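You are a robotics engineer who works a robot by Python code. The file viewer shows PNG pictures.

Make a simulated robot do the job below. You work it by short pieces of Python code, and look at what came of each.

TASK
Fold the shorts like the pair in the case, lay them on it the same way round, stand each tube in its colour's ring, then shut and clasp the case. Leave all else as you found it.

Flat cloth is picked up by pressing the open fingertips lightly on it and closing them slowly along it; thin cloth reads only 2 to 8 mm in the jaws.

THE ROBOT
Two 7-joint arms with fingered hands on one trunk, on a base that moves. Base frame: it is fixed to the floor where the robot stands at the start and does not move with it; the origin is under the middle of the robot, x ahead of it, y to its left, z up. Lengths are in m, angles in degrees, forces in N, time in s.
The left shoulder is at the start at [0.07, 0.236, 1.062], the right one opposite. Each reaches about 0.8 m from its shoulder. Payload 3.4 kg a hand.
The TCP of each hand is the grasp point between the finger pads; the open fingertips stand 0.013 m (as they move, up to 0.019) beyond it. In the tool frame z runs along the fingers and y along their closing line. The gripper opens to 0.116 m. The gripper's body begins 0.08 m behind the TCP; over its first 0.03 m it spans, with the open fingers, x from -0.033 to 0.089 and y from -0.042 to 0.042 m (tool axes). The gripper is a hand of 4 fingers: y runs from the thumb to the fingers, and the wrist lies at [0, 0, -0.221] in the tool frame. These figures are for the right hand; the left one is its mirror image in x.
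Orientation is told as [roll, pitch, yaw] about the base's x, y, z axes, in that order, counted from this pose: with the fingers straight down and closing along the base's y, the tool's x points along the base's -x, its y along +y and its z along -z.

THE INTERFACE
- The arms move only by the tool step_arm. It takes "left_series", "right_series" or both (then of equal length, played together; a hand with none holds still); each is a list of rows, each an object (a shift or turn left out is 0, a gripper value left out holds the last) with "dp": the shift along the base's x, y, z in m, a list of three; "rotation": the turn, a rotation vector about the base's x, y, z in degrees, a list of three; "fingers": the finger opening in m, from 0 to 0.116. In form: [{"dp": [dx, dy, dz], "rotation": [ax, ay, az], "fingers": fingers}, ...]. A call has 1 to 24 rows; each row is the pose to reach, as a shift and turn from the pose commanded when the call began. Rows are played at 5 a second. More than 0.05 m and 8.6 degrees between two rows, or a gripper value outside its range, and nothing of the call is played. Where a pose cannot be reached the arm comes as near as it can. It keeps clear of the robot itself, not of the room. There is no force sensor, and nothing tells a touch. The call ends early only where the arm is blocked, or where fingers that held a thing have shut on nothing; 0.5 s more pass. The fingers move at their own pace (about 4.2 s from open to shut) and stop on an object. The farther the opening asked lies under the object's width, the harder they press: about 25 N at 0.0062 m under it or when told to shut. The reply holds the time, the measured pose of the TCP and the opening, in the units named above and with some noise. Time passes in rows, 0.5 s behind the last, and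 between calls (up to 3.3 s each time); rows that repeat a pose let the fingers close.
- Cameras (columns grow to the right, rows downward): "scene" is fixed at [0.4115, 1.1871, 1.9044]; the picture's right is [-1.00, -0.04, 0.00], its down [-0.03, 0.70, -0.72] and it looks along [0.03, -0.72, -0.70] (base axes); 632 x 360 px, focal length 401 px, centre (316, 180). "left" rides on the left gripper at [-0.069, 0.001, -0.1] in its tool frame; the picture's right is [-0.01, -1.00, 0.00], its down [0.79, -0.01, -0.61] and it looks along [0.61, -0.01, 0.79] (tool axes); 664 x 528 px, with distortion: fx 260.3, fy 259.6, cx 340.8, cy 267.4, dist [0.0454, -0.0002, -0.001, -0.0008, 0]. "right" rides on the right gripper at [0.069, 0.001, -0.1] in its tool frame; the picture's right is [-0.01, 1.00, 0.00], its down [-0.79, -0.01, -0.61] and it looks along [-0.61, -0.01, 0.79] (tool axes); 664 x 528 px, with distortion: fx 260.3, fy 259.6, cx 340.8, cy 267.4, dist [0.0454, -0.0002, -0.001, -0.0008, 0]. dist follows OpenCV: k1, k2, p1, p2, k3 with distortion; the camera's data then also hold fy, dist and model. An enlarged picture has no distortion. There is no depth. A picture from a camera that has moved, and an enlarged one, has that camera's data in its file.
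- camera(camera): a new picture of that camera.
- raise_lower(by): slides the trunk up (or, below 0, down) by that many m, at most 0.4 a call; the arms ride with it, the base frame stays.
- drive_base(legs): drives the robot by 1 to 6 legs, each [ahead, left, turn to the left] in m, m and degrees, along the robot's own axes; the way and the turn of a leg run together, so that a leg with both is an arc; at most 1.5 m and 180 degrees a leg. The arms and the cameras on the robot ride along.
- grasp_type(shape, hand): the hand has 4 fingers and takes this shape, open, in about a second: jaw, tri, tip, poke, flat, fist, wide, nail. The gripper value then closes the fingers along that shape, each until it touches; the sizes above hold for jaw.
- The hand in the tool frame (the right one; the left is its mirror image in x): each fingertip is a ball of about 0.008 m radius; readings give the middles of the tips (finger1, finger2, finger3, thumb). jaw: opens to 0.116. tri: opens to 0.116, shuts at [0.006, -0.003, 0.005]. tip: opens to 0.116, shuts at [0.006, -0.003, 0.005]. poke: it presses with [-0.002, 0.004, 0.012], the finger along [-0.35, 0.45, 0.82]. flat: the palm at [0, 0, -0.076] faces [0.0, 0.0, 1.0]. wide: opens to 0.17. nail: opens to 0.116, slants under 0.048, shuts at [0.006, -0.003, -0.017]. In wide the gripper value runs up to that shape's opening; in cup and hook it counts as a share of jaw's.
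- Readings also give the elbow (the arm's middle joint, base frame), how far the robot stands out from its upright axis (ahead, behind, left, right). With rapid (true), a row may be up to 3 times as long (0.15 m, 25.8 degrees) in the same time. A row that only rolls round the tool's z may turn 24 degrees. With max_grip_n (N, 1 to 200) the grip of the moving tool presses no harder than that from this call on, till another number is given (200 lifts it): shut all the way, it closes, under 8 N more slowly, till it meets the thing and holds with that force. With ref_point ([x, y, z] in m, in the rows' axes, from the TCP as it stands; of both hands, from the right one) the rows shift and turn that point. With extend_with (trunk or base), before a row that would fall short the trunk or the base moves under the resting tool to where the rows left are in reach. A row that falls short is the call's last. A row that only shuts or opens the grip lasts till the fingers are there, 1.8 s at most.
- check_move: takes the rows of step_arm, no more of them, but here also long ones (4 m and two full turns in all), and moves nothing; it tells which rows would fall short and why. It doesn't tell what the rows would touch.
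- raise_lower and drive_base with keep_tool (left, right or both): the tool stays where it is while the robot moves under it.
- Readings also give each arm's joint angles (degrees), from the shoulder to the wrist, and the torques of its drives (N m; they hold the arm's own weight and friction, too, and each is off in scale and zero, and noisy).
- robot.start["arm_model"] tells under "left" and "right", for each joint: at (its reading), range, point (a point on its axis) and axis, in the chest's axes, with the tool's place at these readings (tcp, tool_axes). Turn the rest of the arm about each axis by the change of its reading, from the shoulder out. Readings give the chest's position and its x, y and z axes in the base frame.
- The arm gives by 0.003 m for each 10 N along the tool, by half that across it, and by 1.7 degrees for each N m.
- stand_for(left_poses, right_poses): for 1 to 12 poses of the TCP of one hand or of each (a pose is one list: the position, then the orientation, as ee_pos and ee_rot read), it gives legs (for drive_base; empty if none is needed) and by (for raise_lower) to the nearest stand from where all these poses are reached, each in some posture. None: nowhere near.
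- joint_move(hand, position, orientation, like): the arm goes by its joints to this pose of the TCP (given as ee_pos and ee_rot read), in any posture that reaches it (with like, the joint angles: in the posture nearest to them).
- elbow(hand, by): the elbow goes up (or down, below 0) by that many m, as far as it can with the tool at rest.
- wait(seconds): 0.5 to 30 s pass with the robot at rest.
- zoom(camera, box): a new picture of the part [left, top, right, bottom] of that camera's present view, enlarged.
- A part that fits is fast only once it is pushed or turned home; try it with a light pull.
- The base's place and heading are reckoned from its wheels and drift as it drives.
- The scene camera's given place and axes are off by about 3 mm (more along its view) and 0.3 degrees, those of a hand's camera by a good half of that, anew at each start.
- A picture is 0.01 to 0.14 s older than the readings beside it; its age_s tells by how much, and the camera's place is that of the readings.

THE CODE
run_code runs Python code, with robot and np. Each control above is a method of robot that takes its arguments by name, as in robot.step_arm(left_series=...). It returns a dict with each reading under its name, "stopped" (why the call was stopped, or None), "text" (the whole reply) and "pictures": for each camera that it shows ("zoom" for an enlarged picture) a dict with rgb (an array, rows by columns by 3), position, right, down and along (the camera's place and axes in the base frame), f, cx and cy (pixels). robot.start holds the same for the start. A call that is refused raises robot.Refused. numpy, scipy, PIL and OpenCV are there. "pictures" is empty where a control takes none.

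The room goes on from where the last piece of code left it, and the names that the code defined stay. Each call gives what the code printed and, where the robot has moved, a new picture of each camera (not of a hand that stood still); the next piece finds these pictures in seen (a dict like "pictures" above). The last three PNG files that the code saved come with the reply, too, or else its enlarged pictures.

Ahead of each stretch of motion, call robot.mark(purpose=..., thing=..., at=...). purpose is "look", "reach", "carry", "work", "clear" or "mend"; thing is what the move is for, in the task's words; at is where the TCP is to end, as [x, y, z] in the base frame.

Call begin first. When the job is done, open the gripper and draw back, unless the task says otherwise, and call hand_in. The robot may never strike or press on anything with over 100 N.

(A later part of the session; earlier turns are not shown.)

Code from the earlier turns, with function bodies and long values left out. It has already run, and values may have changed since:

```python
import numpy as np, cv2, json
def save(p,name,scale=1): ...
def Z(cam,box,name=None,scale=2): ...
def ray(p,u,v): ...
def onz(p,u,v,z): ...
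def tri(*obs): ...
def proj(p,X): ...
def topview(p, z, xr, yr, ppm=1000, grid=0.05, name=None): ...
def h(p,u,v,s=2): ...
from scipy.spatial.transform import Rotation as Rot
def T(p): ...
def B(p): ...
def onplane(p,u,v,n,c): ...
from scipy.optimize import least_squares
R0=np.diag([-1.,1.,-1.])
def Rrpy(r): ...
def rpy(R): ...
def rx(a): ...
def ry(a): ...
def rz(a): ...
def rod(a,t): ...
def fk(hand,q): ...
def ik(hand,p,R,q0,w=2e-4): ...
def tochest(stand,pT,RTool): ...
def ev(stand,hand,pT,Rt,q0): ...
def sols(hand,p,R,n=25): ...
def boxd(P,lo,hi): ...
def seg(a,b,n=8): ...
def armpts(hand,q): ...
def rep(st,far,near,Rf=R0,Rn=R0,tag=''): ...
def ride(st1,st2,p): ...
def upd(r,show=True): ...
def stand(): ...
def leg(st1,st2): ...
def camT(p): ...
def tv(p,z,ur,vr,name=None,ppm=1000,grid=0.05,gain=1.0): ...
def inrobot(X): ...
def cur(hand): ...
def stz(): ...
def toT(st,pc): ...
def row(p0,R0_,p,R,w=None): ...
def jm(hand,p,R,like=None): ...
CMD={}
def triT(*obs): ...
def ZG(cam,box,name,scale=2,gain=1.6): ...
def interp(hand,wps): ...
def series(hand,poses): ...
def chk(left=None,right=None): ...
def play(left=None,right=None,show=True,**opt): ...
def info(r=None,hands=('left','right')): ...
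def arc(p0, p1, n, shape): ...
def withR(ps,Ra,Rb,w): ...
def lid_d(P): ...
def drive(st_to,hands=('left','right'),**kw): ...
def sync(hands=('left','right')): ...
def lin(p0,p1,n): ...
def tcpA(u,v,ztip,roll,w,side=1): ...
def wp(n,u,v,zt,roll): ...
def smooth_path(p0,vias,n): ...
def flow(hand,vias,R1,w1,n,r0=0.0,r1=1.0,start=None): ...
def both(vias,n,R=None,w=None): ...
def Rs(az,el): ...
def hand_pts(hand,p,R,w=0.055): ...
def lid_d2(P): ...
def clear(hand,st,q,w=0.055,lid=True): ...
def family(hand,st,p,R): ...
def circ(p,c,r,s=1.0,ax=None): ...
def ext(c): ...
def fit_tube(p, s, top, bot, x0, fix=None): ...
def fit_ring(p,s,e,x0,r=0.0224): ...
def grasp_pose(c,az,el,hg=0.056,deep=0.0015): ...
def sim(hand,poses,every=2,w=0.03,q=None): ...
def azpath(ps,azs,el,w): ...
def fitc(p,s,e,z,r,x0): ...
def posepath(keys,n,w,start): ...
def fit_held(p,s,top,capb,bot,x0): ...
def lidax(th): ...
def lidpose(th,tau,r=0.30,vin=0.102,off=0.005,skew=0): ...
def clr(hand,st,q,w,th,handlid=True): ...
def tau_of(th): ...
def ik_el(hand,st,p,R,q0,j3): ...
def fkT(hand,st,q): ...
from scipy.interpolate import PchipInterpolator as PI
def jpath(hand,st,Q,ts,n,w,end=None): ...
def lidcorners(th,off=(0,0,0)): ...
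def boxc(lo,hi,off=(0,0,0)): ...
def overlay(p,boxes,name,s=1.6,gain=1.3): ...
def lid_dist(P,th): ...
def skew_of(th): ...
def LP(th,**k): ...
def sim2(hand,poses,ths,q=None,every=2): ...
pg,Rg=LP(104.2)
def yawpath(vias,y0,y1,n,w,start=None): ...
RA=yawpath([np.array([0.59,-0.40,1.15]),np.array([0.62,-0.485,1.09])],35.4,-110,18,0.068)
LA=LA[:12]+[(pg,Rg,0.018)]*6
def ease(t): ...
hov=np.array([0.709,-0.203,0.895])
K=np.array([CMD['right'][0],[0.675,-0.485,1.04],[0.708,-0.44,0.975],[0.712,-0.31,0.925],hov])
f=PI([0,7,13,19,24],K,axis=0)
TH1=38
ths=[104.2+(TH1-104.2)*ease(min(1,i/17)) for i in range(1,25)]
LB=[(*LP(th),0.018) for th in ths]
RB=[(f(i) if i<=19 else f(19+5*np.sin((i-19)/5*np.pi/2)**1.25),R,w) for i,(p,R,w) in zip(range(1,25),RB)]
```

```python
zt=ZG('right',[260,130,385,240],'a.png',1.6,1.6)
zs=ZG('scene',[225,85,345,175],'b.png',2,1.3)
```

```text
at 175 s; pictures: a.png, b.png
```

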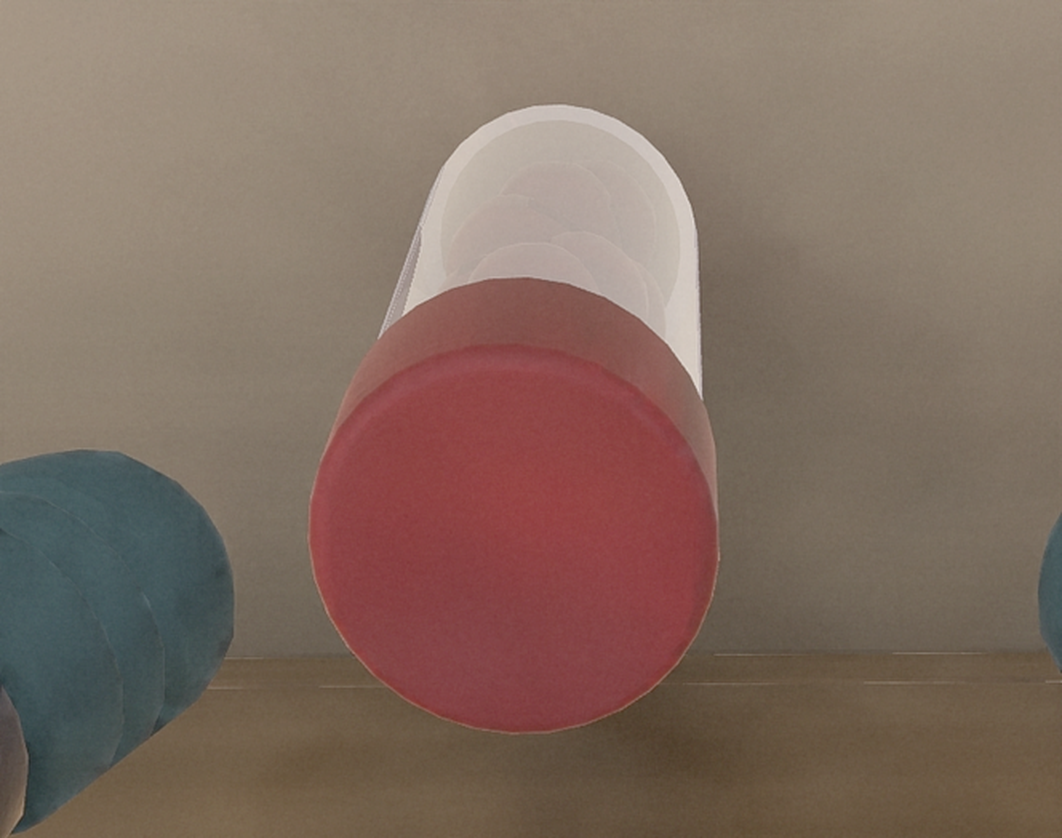

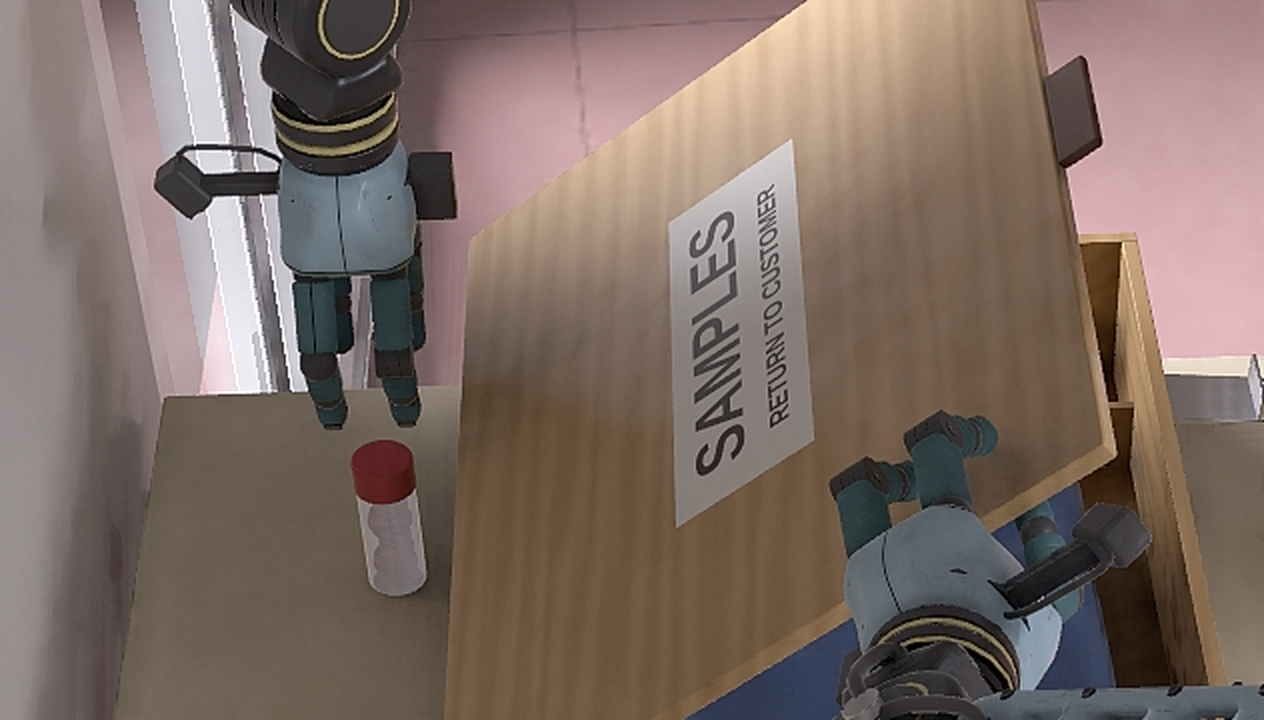

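```python
print('top',fitc(zt,1.6,(309,719,None,735),0.841,0.0163,(0.708,-0.195)))
print('capbottom',fitc(zt,1.6,(None,716,277,None),0.822,0.0163,(0.708,-0.195)))
print('foot',fitc(zt,1.6,(None,698,104,None),0.760,0.0158,(0.708,-0.195)))
def ff(x):
    a=ext(circ(zt,(x[0],x[1],x[2]+0.081),0.0163,1.6));m=ext(circ(zt,(x[0],x[1],x[2]+0.062),0.0163,1.6));b=ext(circ(zt,(x[0],x[1],x[2]),0.0158,1.6))
    return np.array([a[0]-309,a[1]-719,a[3]-735,m[2]-277,b[2]-104,b[1]-698])
o=least_squares(ff,[0.708,-0.195,0.76]);print(o.x.round(4),o.fun.round(1))
print(cur('right')[0],CMD['right'][0])
```

```text
top (array([ 0.7091, -0.1904]), array([ 4.4, -4.4, -0.6]))
capbottom (array([ 0.7093, -0.1908]), array([ 0., -0.]))
foot (array([ 0.7097, -0.1903]), array([ 0., -0.]))
[ 0.7101 -0.1905  0.7622] [ 0.8 -2.   1.  -1.6  0.8  1.7]
[ 0.7077 -0.203   0.8954] [ 0.709 -0.203  0.895]
at 175 s; pictures: none, as the robot has not moved
```

```python
Rg180=rz(-180)@R0
gp=np.array([0.7102,-0.1903,0.8365])
RC=flow('right',[np.array([0.7101,-0.1915,0.868]),gp],Rg180,0.045,6)+[(gp,Rg180,0.0)]
robot.mark(purpose='reach',thing='red tube',at=B(gp).tolist())
r=play(None,RC,max_grip_n=9);info()
zt2=ZG('right',[240,110,440,320],'a.png',1.6,1.6)
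zs=ZG('scene',[230,125,290,170],'b.png',2,1.3)
```

```text
t=178.5 stopped=None base(T) 0.1505 -0.0324 0.40 chest z 1.310
  left T [0.4284 0.1053 1.0514] rpyT [ 76.3 -37.9 179.8] w 0.0183 q [48, 83, -90, 119, -18, 54, 96]
  right T [ 0.7092 -0.1903  0.8366] rpyT [  -0.1   -0.2 -179.9] w 0.0103 q [61, 18, -87, 48, 73, -68, 123]
left err [-0.0017  0.0015 -0.0001] tips [[-0.0186, 0.0172, 0.0053], [0.0192, 0.0173, 0.0048], [0.0183, -0.0179, 0.0048], [-0.0185, -0.0169, 0.005]] tq [7.93, 5.62, 6.02, 1.35, 1.0, 0.4, 0.15]
right err [-0.001  -0.      0.0001] tips [[0.0193, 0.0099, 0.0028], [-0.0187, 0.0134, 0.0031], [-0.0192, -0.0119, 0.0045], [0.0194, -0.0079, 0.0031]] tq [13.47, -0.09, 4.33, 0.73, -0.02, 0.04, -0.01]
at 178 s; pictures: scene, right, a.png, b.png
```

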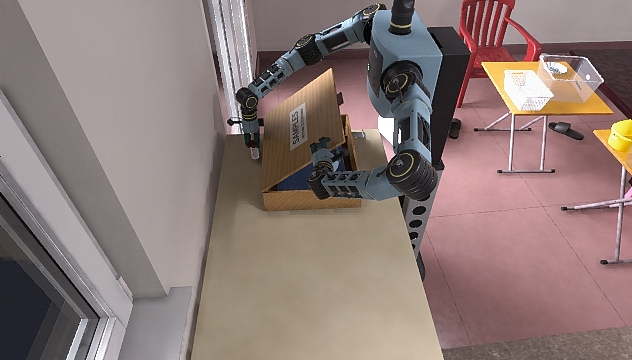

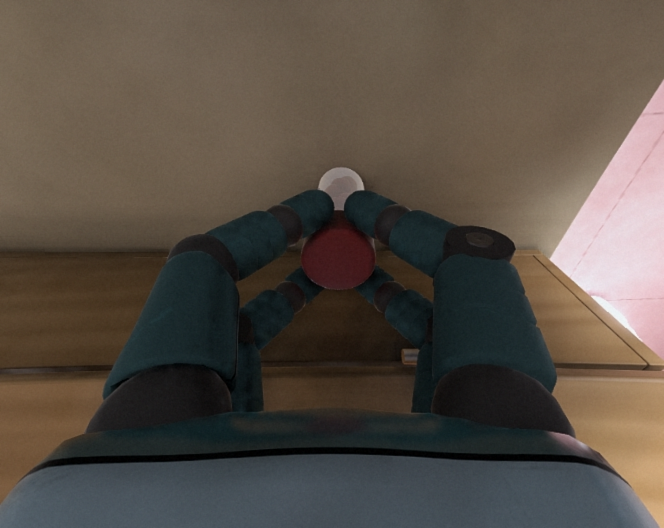

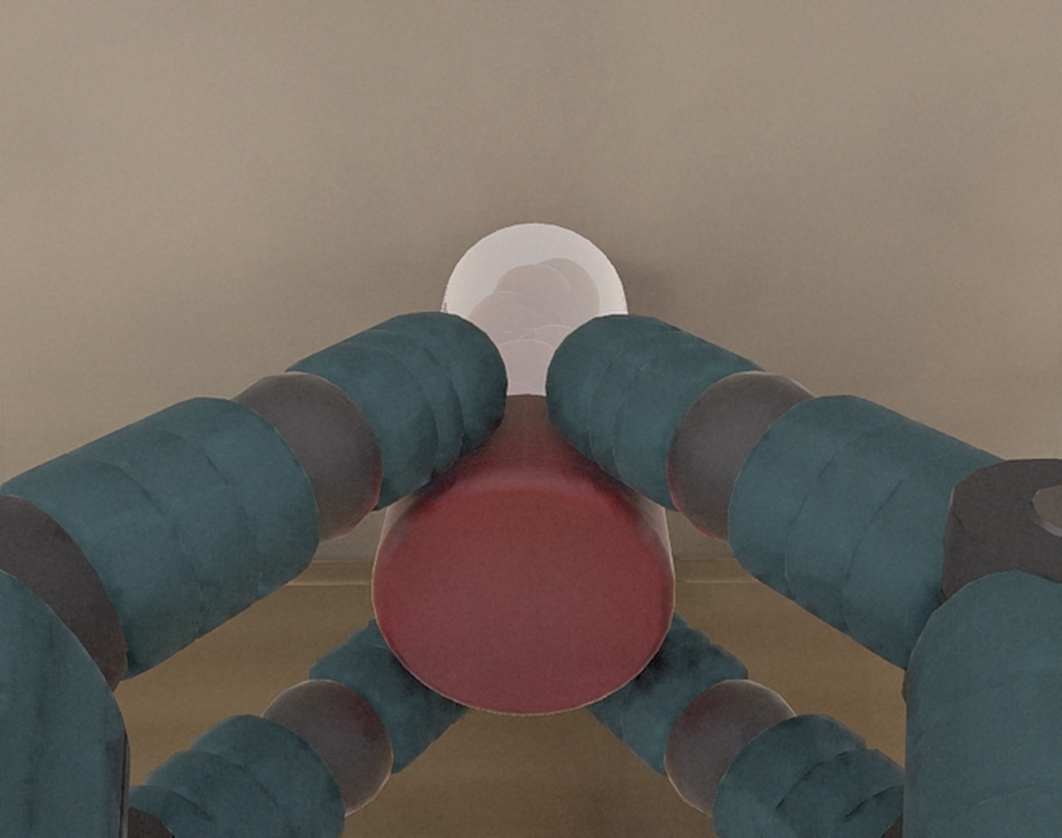

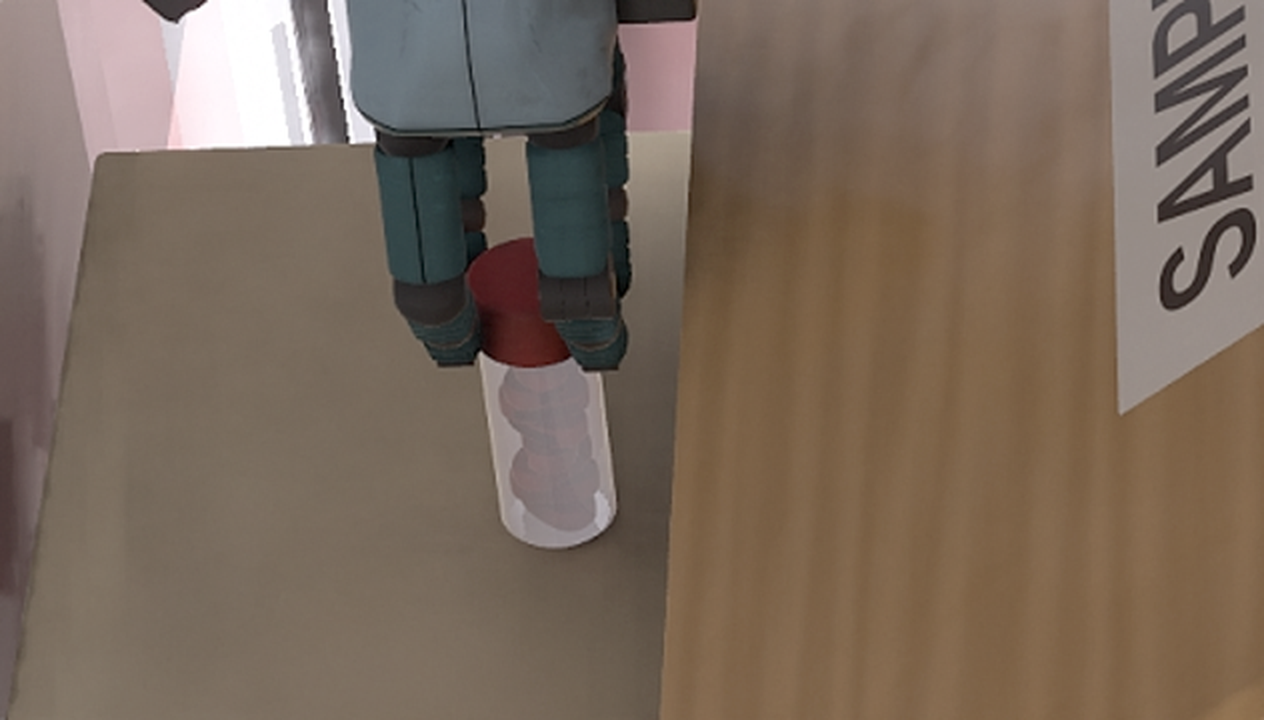

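```python
def held(z,top,foot,s=1.6):
    p,R=cur('right')
    def ff(x):
        ax=np.array([x[3],x[4],1.]);ax/=np.linalg.norm(ax);c=x[:3]
        a=ext(circ(z,c+0.081*ax,0.0163,s,ax));b=ext(circ(z,c,0.0158,s,ax))
        e=[a[i]-top[i] for i in range(4) if top[i] is not None]+[b[i]-foot[i] for i in range(4) if foot[i] is not None]
        return np.array(e+[3000*(c[2]-(p[2]-0.0756))])
    o=least_squares(ff,[p[0],p[1],p[2]-0.076,0,0]);ax=np.array([*o.x[3:],1]);ax/=np.linalg.norm(ax)
    print('foot',o.x[:3].round(4),'ax',ax.round(3),o.fun.round(1),'tool foot',(R.T@(o.x[:3]-p)).round(4),'tool ax',(R.T@ax).round(3))
    return R.T@(o.x[:3]-p),R.T@ax
FT,AX=held(zt2,(372,675,None,715),(442,627,223,None))
RR=np.array([0.3735,-0.3035])
vias=[np.array(v) for v in([0.712,-0.205,0.872],[0.710,-0.33,0.90],[0.655,-0.445,0.94],[0.52,-0.475,0.962],[0.40,-0.42,0.965],[RR[0],RR[1],0.953])]
ps_=smooth_path(CMD['right'][0],vias,24)
yw=[-180+90*np.clip((i-7)/15,0,1) for i in range(1,25)]
RD=[(p,rz(y)@R0,0.0) for p,y in zip(ps_,yw)]
ths=[38+22*ease(np.clip((i-10)/9,0,1)) for i in range(1,25)]
LD=[(*LP(th),0.018) for th in ths]
sim2('right',RD,ths,every=1);t=chk(LD,RD)
```

```text
foot [ 0.7108 -0.1905  0.7623] ax [-0.016  0.015  1.   ] [ 3.1 -3.1 -1.  -0.2  0.2  0.2  3.8] tool foot [0.0019 0.0003 0.0743] tool ax [-0.019 -0.017 -1.   ]
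1 38 [ 0.711 -0.193  0.85 ] [ 63  18 -87  48  74 -69 123] 0.0000 {'case': 0.025, 'lidH': 0.015, 'lidA': 0.058, 'wall': 0.062, 'el': [0.46, -0.32, 1.19]}
2 38 [ 0.712 -0.199  0.864] [ 64  20 -87  52  74 -71 124] 0.0000 {'case': 0.027, 'lidH': 0.018, 'lidA': 0.063, 'wall': 0.061, 'el': [0.46, -0.33, 1.19]}
3 38 [ 0.712 -0.208  0.874] [ 64  23 -86  54  73 -72 124] 0.0000 {'case': 0.028, 'lidH': 0.018, 'lidA': 0.065, 'wall': 0.061, 'el': [0.46, -0.35, 1.2]}
4 38 [ 0.712 -0.227  0.881] [ 65  26 -85  57  74 -73 123] 0.0000 {'case': 0.03, 'lidH': 0.018, 'lidA': 0.066, 'wall': 0.061, 'el': [0.46, -0.36, 1.2]}
5 38 [ 0.712 -0.255  0.887] [ 65  30 -84  59  75 -73 121] 0.0000 {'case': 0.032, 'lidH': 0.019, 'lidA': 0.069, 'wall': 0.061, 'el': [0.45, -0.38, 1.21]}
6 38 [ 0.711 -0.29   0.892] [ 65  34 -84  60  76 -73 117] 0.0000 {'case': 0.035, 'lidH': 0.021, 'lidA': 0.074, 'wall': 0.062, 'el': [0.44, -0.4, 1.21]}
7 38 [ 0.71  -0.325  0.899] [ 65  38 -83  60  77 -73 113] 0.0000 {'case': 0.038, 'lidH': 0.024, 'lidA': 0.081, 'wall': 0.063, 'el': [0.43, -0.41, 1.22]}
8 38 [ 0.706 -0.358  0.908] [ 65  42 -83  61  78 -73 104] 0.0000 {'case': 0.042, 'lidH': 0.028, 'lidA': 0.091, 'wall': 0.068, 'el': [0.42, -0.43, 1.22]}
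9 38 [ 0.693 -0.394  0.92 ] [ 66  48 -82  65  80 -74  95] 0.0000 {'case': 0.06, 'lidH': 0.046, 'lidA': 0.107, 'wall': 0.081, 'el': [0.41, -0.45, 1.23]}
10 38 [ 0.675 -0.426  0.931] [ 66  55 -82  70  81 -74  87] 0.0000 {'case': 0.087, 'lidH': 0.068, 'lidA': 0.125, 'wall': 0.102, 'el': [0.39, -0.48, 1.24]}
11 39 [ 0.654 -0.446  0.94 ] [ 65  61 -82  76  82 -74  81] 0.0000 {'case': 0.101, 'lidH': 0.077, 'lidA': 0.136, 'wall': 0.126, 'el': [0.37, -0.49, 1.25]}
12 41 [ 0.624 -0.458  0.948] [ 64  69 -82  84  82 -74  76] 0.0000 {'case': 0.114, 'lidH': 0.076, 'lidA': 0.138, 'wall': 0.158, 'el': [0.34, -0.51, 1.26]}
13 44 [ 0.586 -0.468  0.955] [ 63  77 -82  94  83 -72  72] 0.0000 {'case': 0.125, 'lidH': 0.07, 'lidA': 0.131, 'wall': 0.201, 'el': [0.3, -0.53, 1.27]}
14 47 [ 0.546 -0.474  0.96 ] [ 62  85 -83 103  83 -70  67] 0.0000 {'case': 0.132, 'lidH': 0.071, 'lidA': 0.116, 'wall': 0.246, 'el': [0.27, -0.54, 1.29]}
15 51 [ 0.51  -0.474  0.962] [ 61  92 -85 110  82 -67  62] 0.0000 {'case': 0.134, 'lidH': 0.06, 'lidA': 0.096, 'wall': 0.287, 'el': [0.24, -0.54, 1.3]}
16 54 [ 0.472 -0.466  0.964] [ 59  99 -86 119  81 -64  58] 0.0000 {'case': 0.128, 'lidH': 0.038, 'lidA': 0.069, 'wall': 0.33, 'el': [0.21, -0.54, 1.32]}
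17 57 [ 0.437 -0.45   0.964] [ 57 105 -87 127  78 -62  56] 0.0000 {'case': 0.118, 'lidH': 0.04, 'lidA': 0.054, 'wall': 0.368, 'el': [0.19, -0.54, 1.34]}
18 59 [ 0.41  -0.432  0.965] [ 55 109 -89 134  75 -60  54] 0.0000 {'case': 0.108, 'lidH': 0.043, 'lidA': 0.053, 'wall': 0.395, 'el': [0.17, -0.54, 1.35]}
19 60 [ 0.397 -0.414  0.965] [ 54 110 -90 138  71 -59  52] 0.0000 {'case': 0.099, 'lidH': 0.045, 'lidA': 0.055, 'wall': 0.408, 'el': [0.17, -0.54, 1.35]}
20 60 [ 0.388 -0.393  0.964] [ 53 109 -90 142  68 -60  52] 0.0000 {'case': 0.091, 'lidH': 0.041, 'lidA': 0.051, 'wall': 0.417, 'el': [0.17, -0.54, 1.35]}
21 60 [ 0.381 -0.369  0.961] [ 10 110 -52 143  69 -50  56] 0.0077 {'case': 0.083, 'lidH': 0.033, 'lidA': 0.043, 'wall': 0.415, 'el': [0.23, -0.53, 1.38]}
22 60 [ 0.376 -0.345  0.958] [ -8 108 -35 143  68 -51  56] 0.0160 {'case': 0.077, 'lidH': 0.024, 'lidA': 0.034, 'wall': 0.409, 'el': [0.25, -0.53, 1.38]}
23 60 [ 0.374 -0.323  0.956] [-17 101 -24 143  66 -59  59] 0.0212 {'case': 0.07, 'lidH': 0.02, 'lidA': 0.03, 'wall': 0.404, 'el': [0.26, -0.54, 1.34]}
24 60 [ 0.374 -0.303  0.953] [ -33   43    3  143   42 -104   33] 0.0236 {'case': 0.068, 'lidH': 0.018, 'lidA': 0.027, 'wall': 0.401, 'el': [0.14, -0.46, 1.13]}
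right hand would fall short: row 21, 22, 23, 24 (row 21: joint 4 at its end (1 is at the shoulder); short by 0.013 m and 3.0 degrees; the last pose is in reach with the trunk moved by 0.05 m; with extend_with the robot looks for a place from which the rows are in reach)
at 178 s; pictures: scene
```

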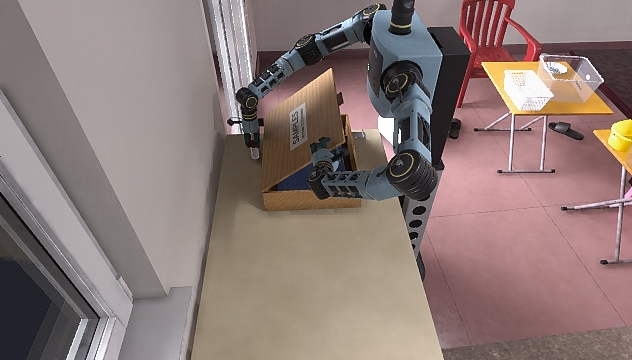

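```python
from scipy.interpolate import CubicSpline
def trap(n,a,b):
    v=np.array([min(1,(i+0.6)/a,(n-i-0.4)/b) for i in range(n)]);return np.cumsum(v)/v.sum()
def arcpath(P,ts,extra=None):
    P=np.array(P,float);d=np.r_[0,np.cumsum(np.linalg.norm(np.diff(P[:,:3],axis=0),axis=1))];f=PI(d,P,axis=0)
    s=np.linspace(0,d[-1],400);X=f(s);L=np.r_[0,np.cumsum(np.linalg.norm(np.diff(X[:,:3],axis=0),axis=1))]
    return f(np.interp(ts*L[-1],L,s)),L[-1]
p0,Ra=CMD['right'];ft0=p0+Ra@FT
# foot u,v,z, yaw, lean
K=[[*ft0,-180,0],[0.713,-0.203,0.797,-180,0],[0.711,-0.32,0.822,-178,0],[0.66,-0.43,0.858,-158,3],[0.53,-0.452,0.882,-130,14],[0.41,-0.40,0.888,-103,22],[0.378,-0.332,0.882,-92,19],[RR[0],RR[1]-0.003,0.848,-90,7],[RR[0],RR[1],0.817,-90,0]]
X,Ln=arcpath(K,trap(24,3.5,5));print(Ln)
RD=[]
for x in X:
    R=rx(x[4])@rz(x[3])@R0;RD.append((x[:3]-R@FT,R,0.0))
ths=[38+22*ease(np.clip((i-10)/9,0,1)) for i in range(1,25)]
LD=[(*LP(th),0.018) for th in ths]
print(X.round(3)[12:]);print(max(np.linalg.norm(a[0]-b[0]) for a,b in zip(RD,RD[1:])),max(np.degrees(Rot.from_matrix(a[1]@b[1].T).magnitude()) for a,b in zip(RD,RD[1:])))
sim2('right',RD,ths,every=1);t=chk(LD,RD)
```

```text
0.7082138496335886
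[[   0.55    -0.451    0.88  -134.14    12.455]
 [   0.514   -0.451    0.883 -126.599   15.2  ]
 [   0.48    -0.442    0.885 -119.345   17.899]
 [   0.448   -0.427    0.887 -112.376   20.276]
 [   0.418   -0.408    0.888 -105.36    21.851]
 [   0.396   -0.38     0.887  -98.704   21.65 ]
 [   0.383   -0.348    0.885  -93.803   20.245]
 [   0.375   -0.319    0.873  -90.889   15.384]
 [   0.374   -0.307    0.851  -90.015    7.804]
 [   0.374   -0.304    0.833  -90.       3.169]
 [   0.374   -0.304    0.821  -90.       0.811]
 [   0.374   -0.303    0.817  -90.       0.   ]]
0.03683763204575735 8.692146399851719
1 38 [ 0.71  -0.191  0.842] [ 62  17 -87  46  74 -68 122] 0.0000 {'case': 0.023, 'lidH': 0.016, 'lidA': 0.055, 'wall': 0.063, 'el': [0.46, -0.32, 1.18]}
2 38 [ 0.711 -0.196  0.858] [ 63  19 -87  50  74 -70 124] 0.0000 {'case': 0.026, 'lidH': 0.015, 'lidA': 0.061, 'wall': 0.062, 'el': [0.46, -0.33, 1.19]}
3 38 [ 0.711 -0.212  0.877] [ 65  24 -86  56  74 -72 124] 0.0000 {'case': 0.028, 'lidH': 0.017, 'lidA': 0.067, 'wall': 0.062, 'el': [0.46, -0.35, 1.2]}
4 38 [ 0.711 -0.247  0.885] [ 65  29 -86  59  75 -72 121] 0.0000 {'case': 0.03, 'lidH': 0.018, 'lidA': 0.069, 'wall': 0.062, 'el': [0.45, -0.37, 1.21]}
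5 38 [ 0.71  -0.282  0.89 ] [ 65  33 -85  60  76 -72 117] 0.0000 {'case': 0.032, 'lidH': 0.019, 'lidA': 0.073, 'wall': 0.063, 'el': [0.44, -0.39, 1.21]}
6 38 [ 0.709 -0.317  0.896] [ 65  37 -84  60  77 -72 112] 0.0000 {'case': 0.035, 'lidH': 0.022, 'lidA': 0.08, 'wall': 0.064, 'el': [0.44, -0.41, 1.22]}
7 38 [ 0.704 -0.351  0.905] [ 66  42 -84  62  79 -73 106] 0.0000 {'case': 0.039, 'lidH': 0.025, 'lidA': 0.09, 'wall': 0.069, 'el': [0.43, -0.43, 1.22]}
8 38 [ 0.693 -0.384  0.914] [ 66  48 -83  65  81 -73  99] 0.0000 {'case': 0.05, 'lidH': 0.036, 'lidA': 0.104, 'wall': 0.081, 'el': [0.41, -0.45, 1.23]}
9 38 [ 0.676 -0.416  0.924] [ 65  54 -82  69  83 -73  89] 0.0000 {'case': 0.077, 'lidH': 0.058, 'lidA': 0.121, 'wall': 0.099, 'el': [0.39, -0.47, 1.24]}
10 38 [ 0.65  -0.438  0.935] [ 64  62 -81  75  85 -72  79] 0.0000 {'case': 0.092, 'lidH': 0.072, 'lidA': 0.14, 'wall': 0.129, 'el': [0.36, -0.5, 1.25]}
11 39 [ 0.617 -0.451  0.943] [ 63  70 -81  83  89 -71  69] 0.0000 {'case': 0.106, 'lidH': 0.074, 'lidA': 0.15, 'wall': 0.167, 'el': [0.33, -0.52, 1.26]}
12 41 [ 0.583 -0.461  0.948] [ 61  78 -81  89  94 -69  60] 0.0000 {'case': 0.117, 'lidH': 0.072, 'lidA': 0.151, 'wall': 0.206, 'el': [0.3, -0.53, 1.27]}
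13 44 [ 0.548 -0.469  0.952] [ 59  85 -82  94  99 -66  49] 0.0000 {'case': 0.125, 'lidH': 0.077, 'lidA': 0.149, 'wall': 0.247, 'el': [0.27, -0.54, 1.29]}
14 47 [ 0.513 -0.472  0.955] [ 57  92 -84 100 103 -63  38] 0.0000 {'case': 0.129, 'lidH': 0.086, 'lidA': 0.145, 'wall': 0.289, 'el': [0.24, -0.54, 1.3]}
15 51 [ 0.479 -0.466  0.956] [ 56  98 -86 105 107 -59  27] 0.0000 {'case': 0.126, 'lidH': 0.068, 'lidA': 0.139, 'wall': 0.326, 'el': [0.21, -0.54, 1.32]}
16 54 [ 0.447 -0.455  0.956] [ 56 104 -89 111 110 -56  18] 0.0000 {'case': 0.119, 'lidH': 0.062, 'lidA': 0.131, 'wall': 0.358, 'el': [0.19, -0.54, 1.33]}
17 57 [ 0.418 -0.437  0.956] [ 56 108 -92 117 110 -53  10] 0.0000 {'case': 0.109, 'lidH': 0.073, 'lidA': 0.125, 'wall': 0.387, 'el': [0.17, -0.54, 1.34]}
18 59 [ 0.396 -0.409  0.956] [ 54 111 -93 125 106 -49   8] 0.0000 {'case': 0.096, 'lidH': 0.092, 'lidA': 0.111, 'wall': 0.409, 'el': [0.16, -0.53, 1.35]}
19 60 [ 0.382 -0.375  0.954] [ 52 112 -94 132  97 -46  14] 0.0000 {'case': 0.082, 'lidH': 0.082, 'lidA': 0.092, 'wall': 0.423, 'el': [0.16, -0.53, 1.36]}
20 60 [ 0.375 -0.341  0.944] [ 51 108 -95 140  78 -46  31] 0.0000 {'case': 0.065, 'lidH': 0.058, 'lidA': 0.068, 'wall': 0.43, 'el': [0.18, -0.54, 1.34]}
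21 60 [ 0.373 -0.319  0.924] [ 50  98 -97 143  58 -53  52] 0.0000 {'case': 0.047, 'lidH': 0.053, 'lidA': 0.062, 'wall': 0.432, 'el': [0.21, -0.54, 1.31]}
22 60 [ 0.373 -0.31   0.907] [ 48  91 -99 142  49 -59  62] 0.0000 {'case': 0.032, 'lidH': 0.059, 'lidA': 0.069, 'wall': 0.432, 'el': [0.24, -0.54, 1.29]}
23 60 [ 0.373 -0.306  0.896] [ 48  87 -99 141  45 -62  66] 0.0000 {'case': 0.023, 'lidH': 0.064, 'lidA': 0.074, 'wall': 0.432, 'el': [0.25, -0.54, 1.28]}
24 60 [ 0.373 -0.305  0.891] [  47   85 -100  140   43  -62   68] 0.0000 {'case': 0.02, 'lidH': 0.066, 'lidA': 0.076, 'wall': 0.432, 'el': [0.26, -0.54, 1.27]}
every row is in reach
at 178 s; pictures: scene
```

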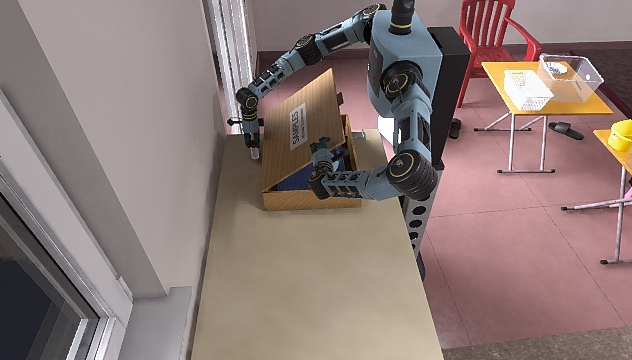

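```python
K=[[*ft0,-180,0],[0.713,-0.203,0.797,-180,0],[0.711,-0.32,0.822,-174,0],[0.66,-0.43,0.858,-153,3],[0.53,-0.452,0.884,-127,14],[0.425,-0.40,0.892,-103,22],[0.398,-0.328,0.886,-92,20],[0.382,RR[1]-0.003,0.848,-90,10.5],[RR[0],RR[1],0.815,-90,0]]
X,Ln=arcpath(K,trap(24,3.5,5.5))
RD=[]
for x in X:
    R=rx(x[4])@rz(x[3])@R0;RD.append((x[:3]-R@FT,R,0.0))
print(X.round(3)[17:]);print(max(np.linalg.norm(a[0]-b[0]) for a,b in zip(RD,RD[1:])),max(np.degrees(Rot.from_matrix(a[1]@b[1].T).magnitude()) for a,b in zip(RD,RD[1:])))
q=sim2('right',RD[:14],ths[:14],every=14);sim2('right',RD[14:],ths[14:],q=q,every=1);t=chk(LD,RD)
```

```text
[[  0.41   -0.363   0.89  -96.435  21.461]
 [  0.399  -0.33    0.886 -92.187  20.133]
 [  0.388  -0.312   0.866 -90.411  15.219]
 [  0.381  -0.306   0.845 -90.      9.656]
 [  0.377  -0.304   0.829 -90.      4.654]
 [  0.374  -0.304   0.819 -90.      1.294]
 [  0.374  -0.303   0.815 -90.      0.   ]]
0.036963396575772384 8.566520995936752
14 47 [ 0.511 -0.471  0.957] [ 58  93 -84 100 104 -63  34] 0.0000 {'case': 0.13, 'lidH': 0.083, 'lidA': 0.146, 'wall': 0.294, 'el': [0.24, -0.54, 1.3]}
1 51 [ 0.478 -0.464  0.959] [ 57  99 -87 105 108 -60  24] 0.0000 {'case': 0.127, 'lidH': 0.065, 'lidA': 0.138, 'wall': 0.327, 'el': [0.21, -0.54, 1.32]}
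2 54 [ 0.447 -0.449  0.96 ] [ 57 104 -89 111 110 -57  15] 0.0000 {'case': 0.119, 'lidH': 0.057, 'lidA': 0.128, 'wall': 0.358, 'el': [0.19, -0.54, 1.33]}
3 57 [ 0.422 -0.426  0.96 ] [ 55 108 -91 118 109 -53   9] 0.0000 {'case': 0.107, 'lidH': 0.064, 'lidA': 0.113, 'wall': 0.383, 'el': [0.18, -0.54, 1.34]}
4 59 [ 0.41  -0.392  0.959] [ 54 109 -91 126 103 -50  12] 0.0000 {'case': 0.094, 'lidH': 0.078, 'lidA': 0.089, 'wall': 0.395, 'el': [0.17, -0.54, 1.35]}
5 60 [ 0.399 -0.357  0.956] [ 52 108 -92 133  94 -47  19] 0.0000 {'case': 0.077, 'lidH': 0.057, 'lidA': 0.067, 'wall': 0.406, 'el': [0.18, -0.54, 1.34]}
6 60 [ 0.388 -0.334  0.938] [ 50 104 -94 138  77 -47  34] 0.0000 {'case': 0.058, 'lidH': 0.045, 'lidA': 0.055, 'wall': 0.417, 'el': [0.19, -0.54, 1.33]}
7 60 [ 0.381 -0.32   0.918] [ 49  97 -96 140  61 -50  49] 0.0000 {'case': 0.04, 'lidH': 0.049, 'lidA': 0.058, 'wall': 0.424, 'el': [0.22, -0.54, 1.31]}
8 60 [ 0.376 -0.312  0.903] [ 47  91 -98 140  50 -56  60] 0.0000 {'case': 0.027, 'lidH': 0.058, 'lidA': 0.068, 'wall': 0.429, 'el': [0.24, -0.54, 1.29]}
9 60 [ 0.374 -0.307  0.893] [ 46  87 -99 140  45 -61  66] 0.0000 {'case': 0.021, 'lidH': 0.065, 'lidA': 0.074, 'wall': 0.431, 'el': [0.25, -0.54, 1.28]}
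10 60 [ 0.373 -0.305  0.889] [ 46  85 -99 140  43 -62  68] 0.0000 {'case': 0.019, 'lidH': 0.067, 'lidA': 0.077, 'wall': 0.432, 'el': [0.26, -0.54, 1.27]}
every row is in reach
at 178 s; pictures: scene
```

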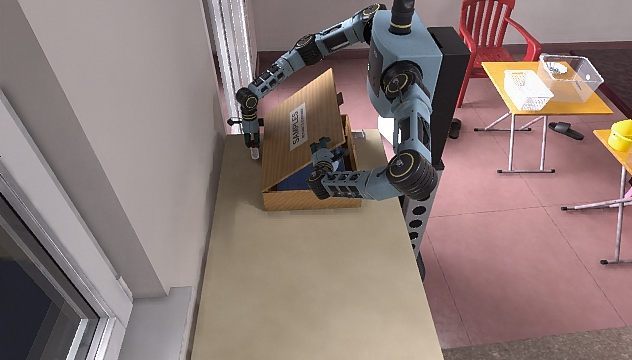

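```python
robot.mark(purpose='carry',thing='red tube to the red ring',at=B(RD[-1][0]).tolist())
r=play(LD,RD);info()
zt3=ZG('right',[280,135,405,245],'a.png',1.6,1.8)
zs=ZG('scene',[300,100,360,145],'b.png',2,1.5)
```

```text
t=183.8 stopped=None base(T) 0.1505 -0.0324 0.40 chest z 1.311
  left T [0.5166 0.105  1.1241] rpyT [ 85.5 -60.  179.9] w 0.0178 q [55, 77, -84, 110, -6, 60, 124]
  right T [ 0.372  -0.3057  0.8898] rpyT [ -0.1  -0.2 -89.9] w 0.0102 q [42, 86, -96, 140, 42, -62, 68]
left err [-0.0015  0.0011  0.0004] tips [[-0.0191, 0.0141, 0.004], [0.0184, 0.0146, 0.0045], [0.0189, -0.0181, 0.0046], [-0.0195, -0.0176, 0.0048]] tq [8.86, 4.84, 6.34, 1.09, 0.74, 0.16, 0.02]
right err [-0.0012 -0.0003  0.0005] tips [[0.0193, 0.0099, 0.0028], [-0.0187, 0.0134, 0.0031], [-0.0192, -0.0119, 0.0045], [0.0194, -0.0079, 0.0031]] tq [2.89, 4.63, 3.13, 2.72, -0.02, -0.01, 0.0]
at 184 s; pictures: scene, right, left, a.png, b.png
```

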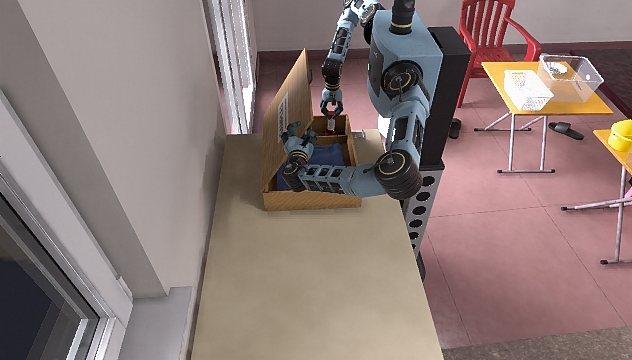

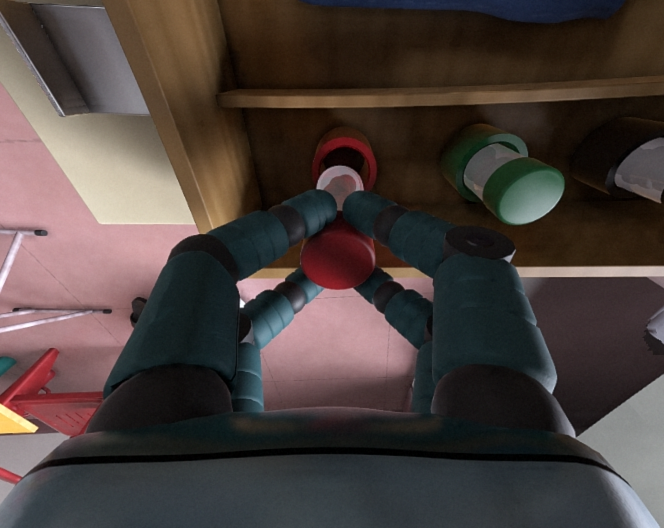

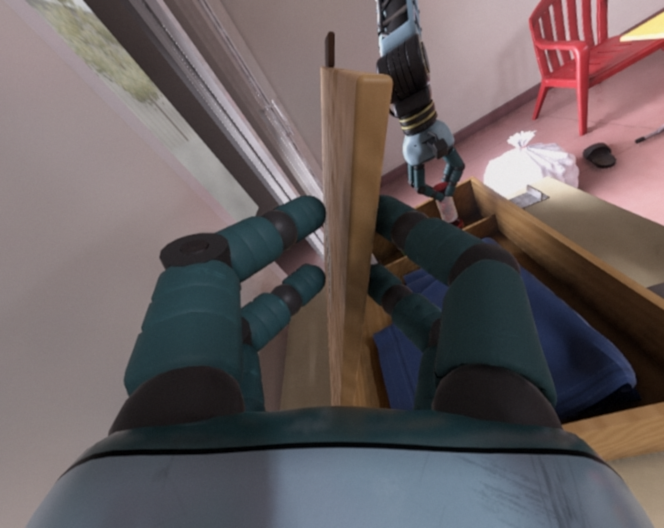

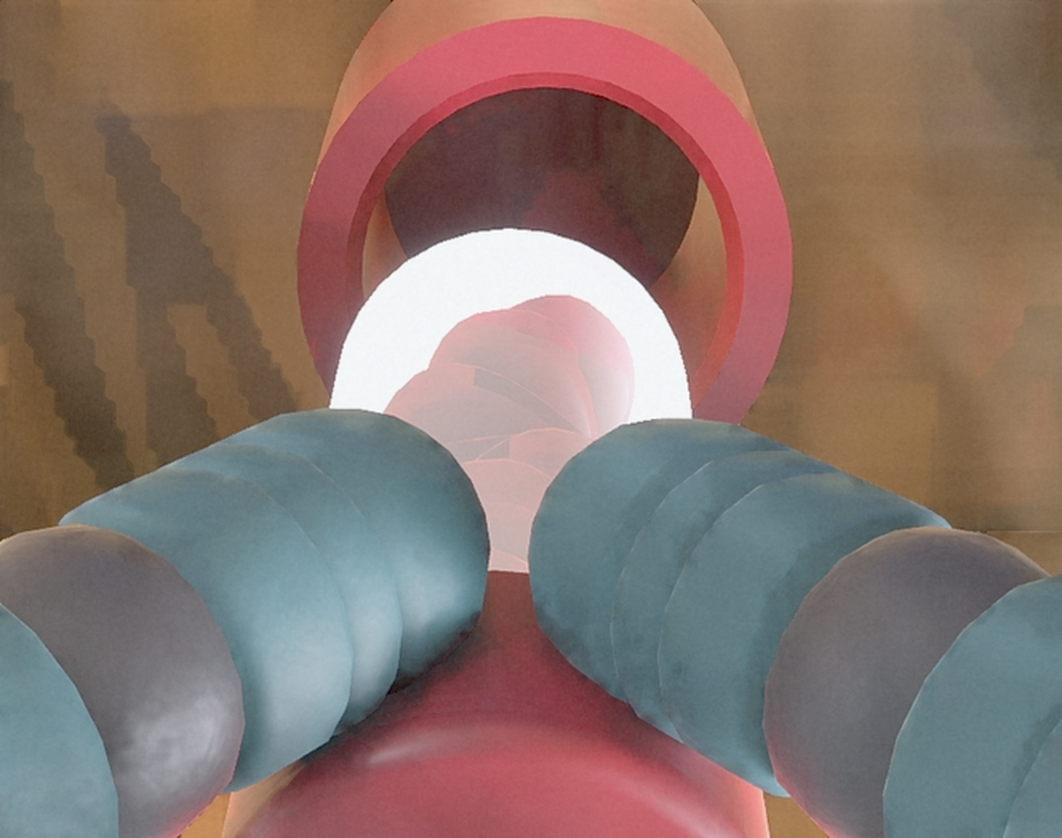

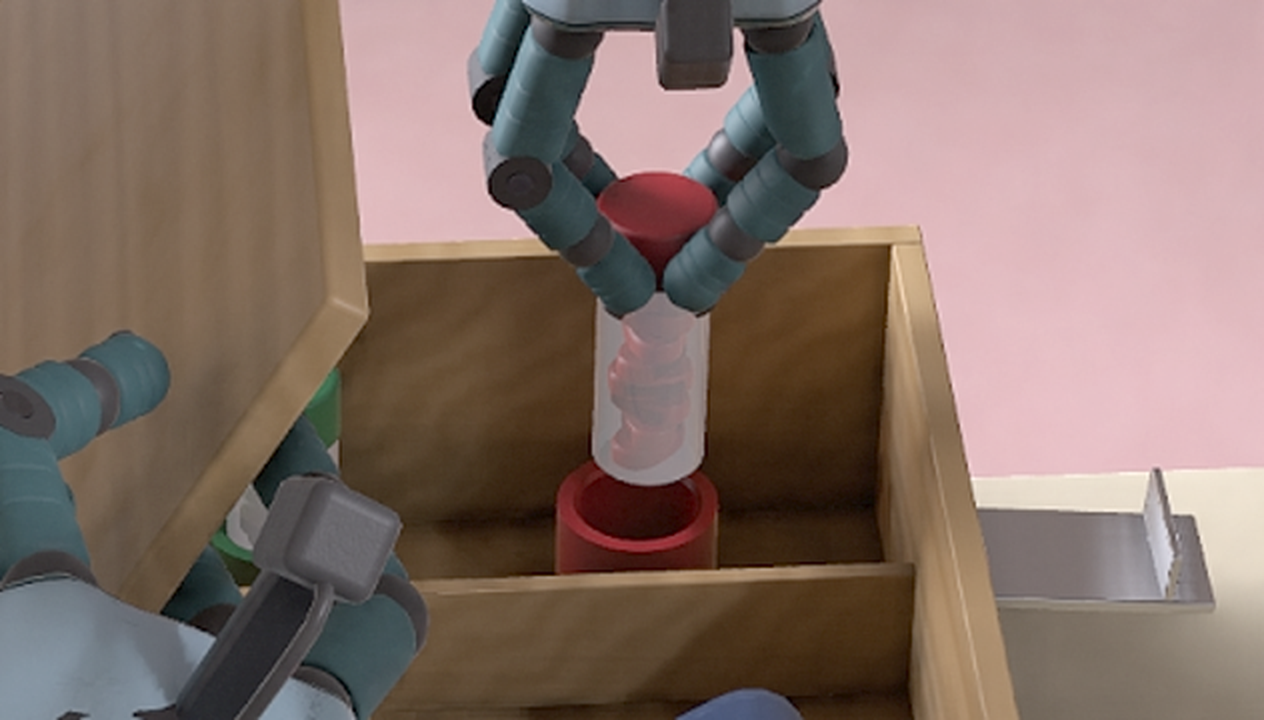

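```python
def fit3(p,s,e,r,x0):
    idx=[i for i in range(4) if e[i] is not None]
    o=least_squares(lambda x:np.array(ext(circ(p,x,r,s)))[idx]-np.array([e[i] for i in idx]),x0);return o.x.round(4),o.fun.round(1)
print('ring free z',fit3(zt3,1.6,(298,793,17,None),0.0224,[0.374,-0.303,0.803]))
for z_ in(0.801,0.803,0.805): print('ring',z_,fitc(zt3,1.6,(298,793,17,None),z_,0.0224,RR),fitc(zt3,1.6,(346,745,72,None),z_,0.018,RR))
p,R=cur('right');zf=p[2]-0.0762
print('foot z',zf,fitc(zt3,1.6,(331,692,228,None),zf,0.0158,RR),fit3(zt3,1.6,(331,692,228,None),0.0158,[0.374,-0.303,0.813]))
print('scene ring',fitc(zs,2,(555,720,None,552),0.803,0.0224,RR),'foot',fitc(zs,2,(592,705,None,486),zf,0.0158,RR))
zl3=ZG('left',[400,160,510,250],'a.png',1.6,1.5)
zt4=ZG('right',[240,110,440,320],'b.png',1.6,1.6)
```

```text
ring free z (array([ 0.3746, -0.2957,  0.8053]), array([-0., -0.,  0.]))
ring 0.801 (array([ 0.3746, -0.2965]), array([ 5.3, -5.3, -0.7])) (array([ 0.3746, -0.2965]), array([ 5. , -5. , -0.5]))
ring 0.803 (array([ 0.3746, -0.2961]), array([ 2.9, -2.9, -0.4])) (array([ 0.3746, -0.296 ]), array([ 3.1, -3.1, -0.3]))
ring 0.805 (array([ 0.3746, -0.2957]), array([ 0.4, -0.4, -0.1])) (array([ 0.3746, -0.2956]), array([ 1.1, -1.1, -0.1]))
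foot z 0.8136 (array([ 0.3715, -0.3038]), array([ 4.7, -4.7, -0.5])) (array([ 0.3715, -0.3024,  0.8184]), array([0., 0., 0.]))
scene ring (array([ 0.3746, -0.2963]), array([ 2.8, -2.8,  0.1])) foot (array([ 0.3709, -0.3057]), array([ 0.2, -0.2,  0. ]))
at 184 s; pictures: a.png, b.png
```

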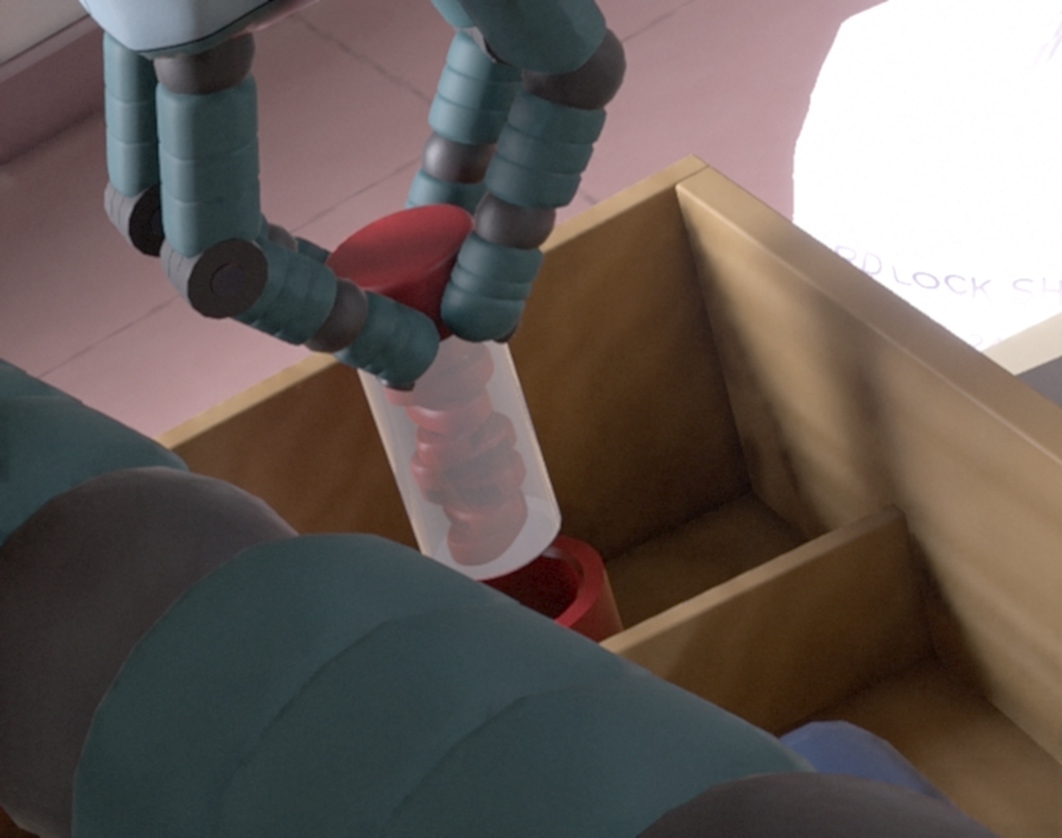

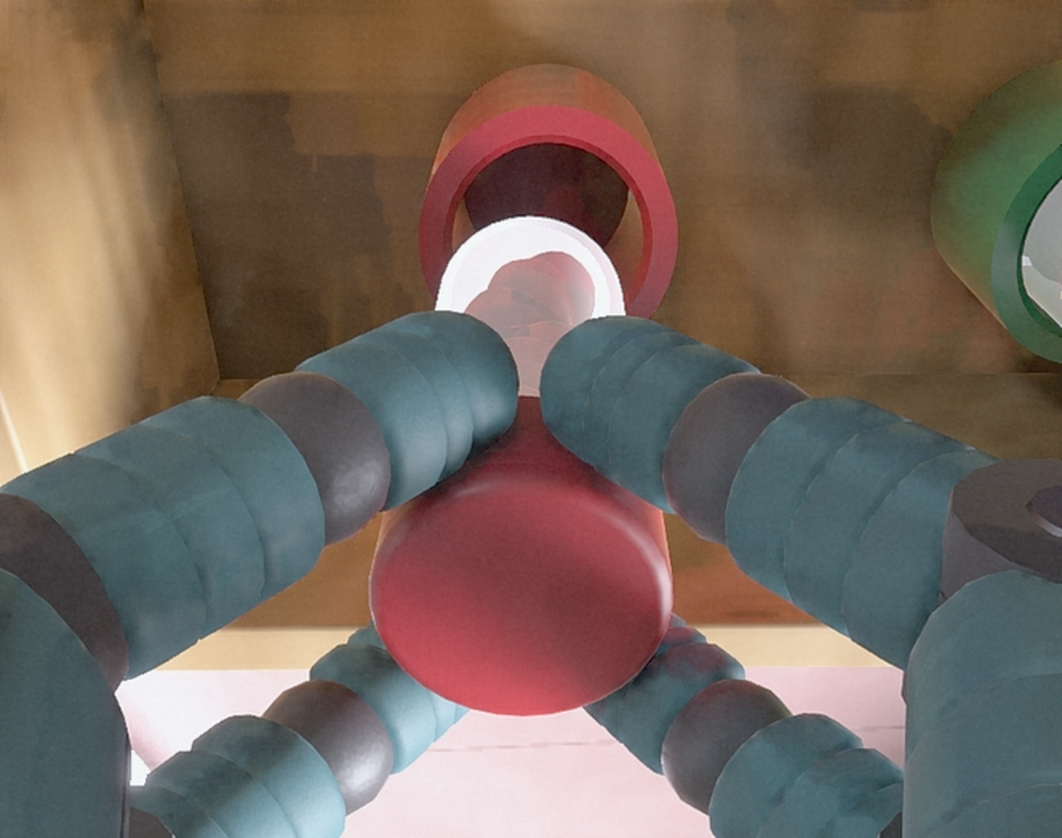

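```python
FT,AX=held(zt4,(369,672,None,715),(437,624,216,None))
p,R=cur('right');pc0,Rc0=CMD['right']
axw=R@AX;rv=np.cross(axw,[0,0,1.]);print('tilt',np.degrees(rv).round(2))
rv*=0.7
R1=Rot.from_rotvec(rv).as_matrix()@Rc0
foot_c=pc0+Rc0@FT
foot1=foot_c+[0.0032,0.0074,-0.009]
RE=[]
for s,sz in((0.45,0.2),(0.85,0.6),(1,1)):
    Rr=Rot.from_rotvec(rv*s).as_matrix()@Rc0;ft=foot_c+np.array([0.0032*s,0.0074*s,-0.009*sz]);RE.append((ft-Rr@FT,Rr,0.0))
robot.mark(purpose='carry',thing='red tube to the red ring',at=B(RE[-1][0]).tolist())
r=play(None,RE);info()
zt3=ZG('right',[280,135,405,245],'a.png',1.6,1.8)
zs=ZG('scene',[300,100,360,145],'b.png',2,1.5)
```

```text
foot [ 0.3714 -0.3031  0.8156] ax [-0.009 -0.032  0.999] [ 3.3 -3.2 -1.1  0.4 -0.4  0.2  4.3] tool foot [ 0.0028 -0.0005  0.0742] tool ax [-0.035 -0.011 -0.999]
tilt [-1.83  0.52  0.  ]
t=185.2 stopped=None base(T) 0.1505 -0.0324 0.40 chest z 1.311
  left T [0.5163 0.1051 1.1239] rpyT [ 85.4 -60.  180. ] w 0.0181 q [55, 77, -84, 110, -6, 59, 124]
  right T [ 0.3756 -0.2969  0.8808] rpyT [ -0.2  -1.1 -89.9] w 0.0102 q [42, 82, -96, 139, 41, -64, 70]
left err [-0.0018  0.0011  0.0002] tips [[-0.0199, 0.0148, 0.0039], [0.0187, 0.0158, 0.0034], [0.0189, -0.0181, 0.0046], [-0.0195, -0.0176, 0.0048]] tq [9.28, 3.8, 6.38, 0.99, 0.77, 0.12, 0.11]
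right err [-0.0013 -0.0006  0.0004] tips [[0.0193, 0.0099, 0.0028], [-0.0187, 0.0134, 0.0031], [-0.0192, -0.0119, 0.0045], [0.0194, -0.0079, 0.0031]] tq [3.33, 4.57, 3.28, 3.02, 0.0, -0.04, 0.03]
at 185 s; pictures: scene, right, a.png, b.png
```

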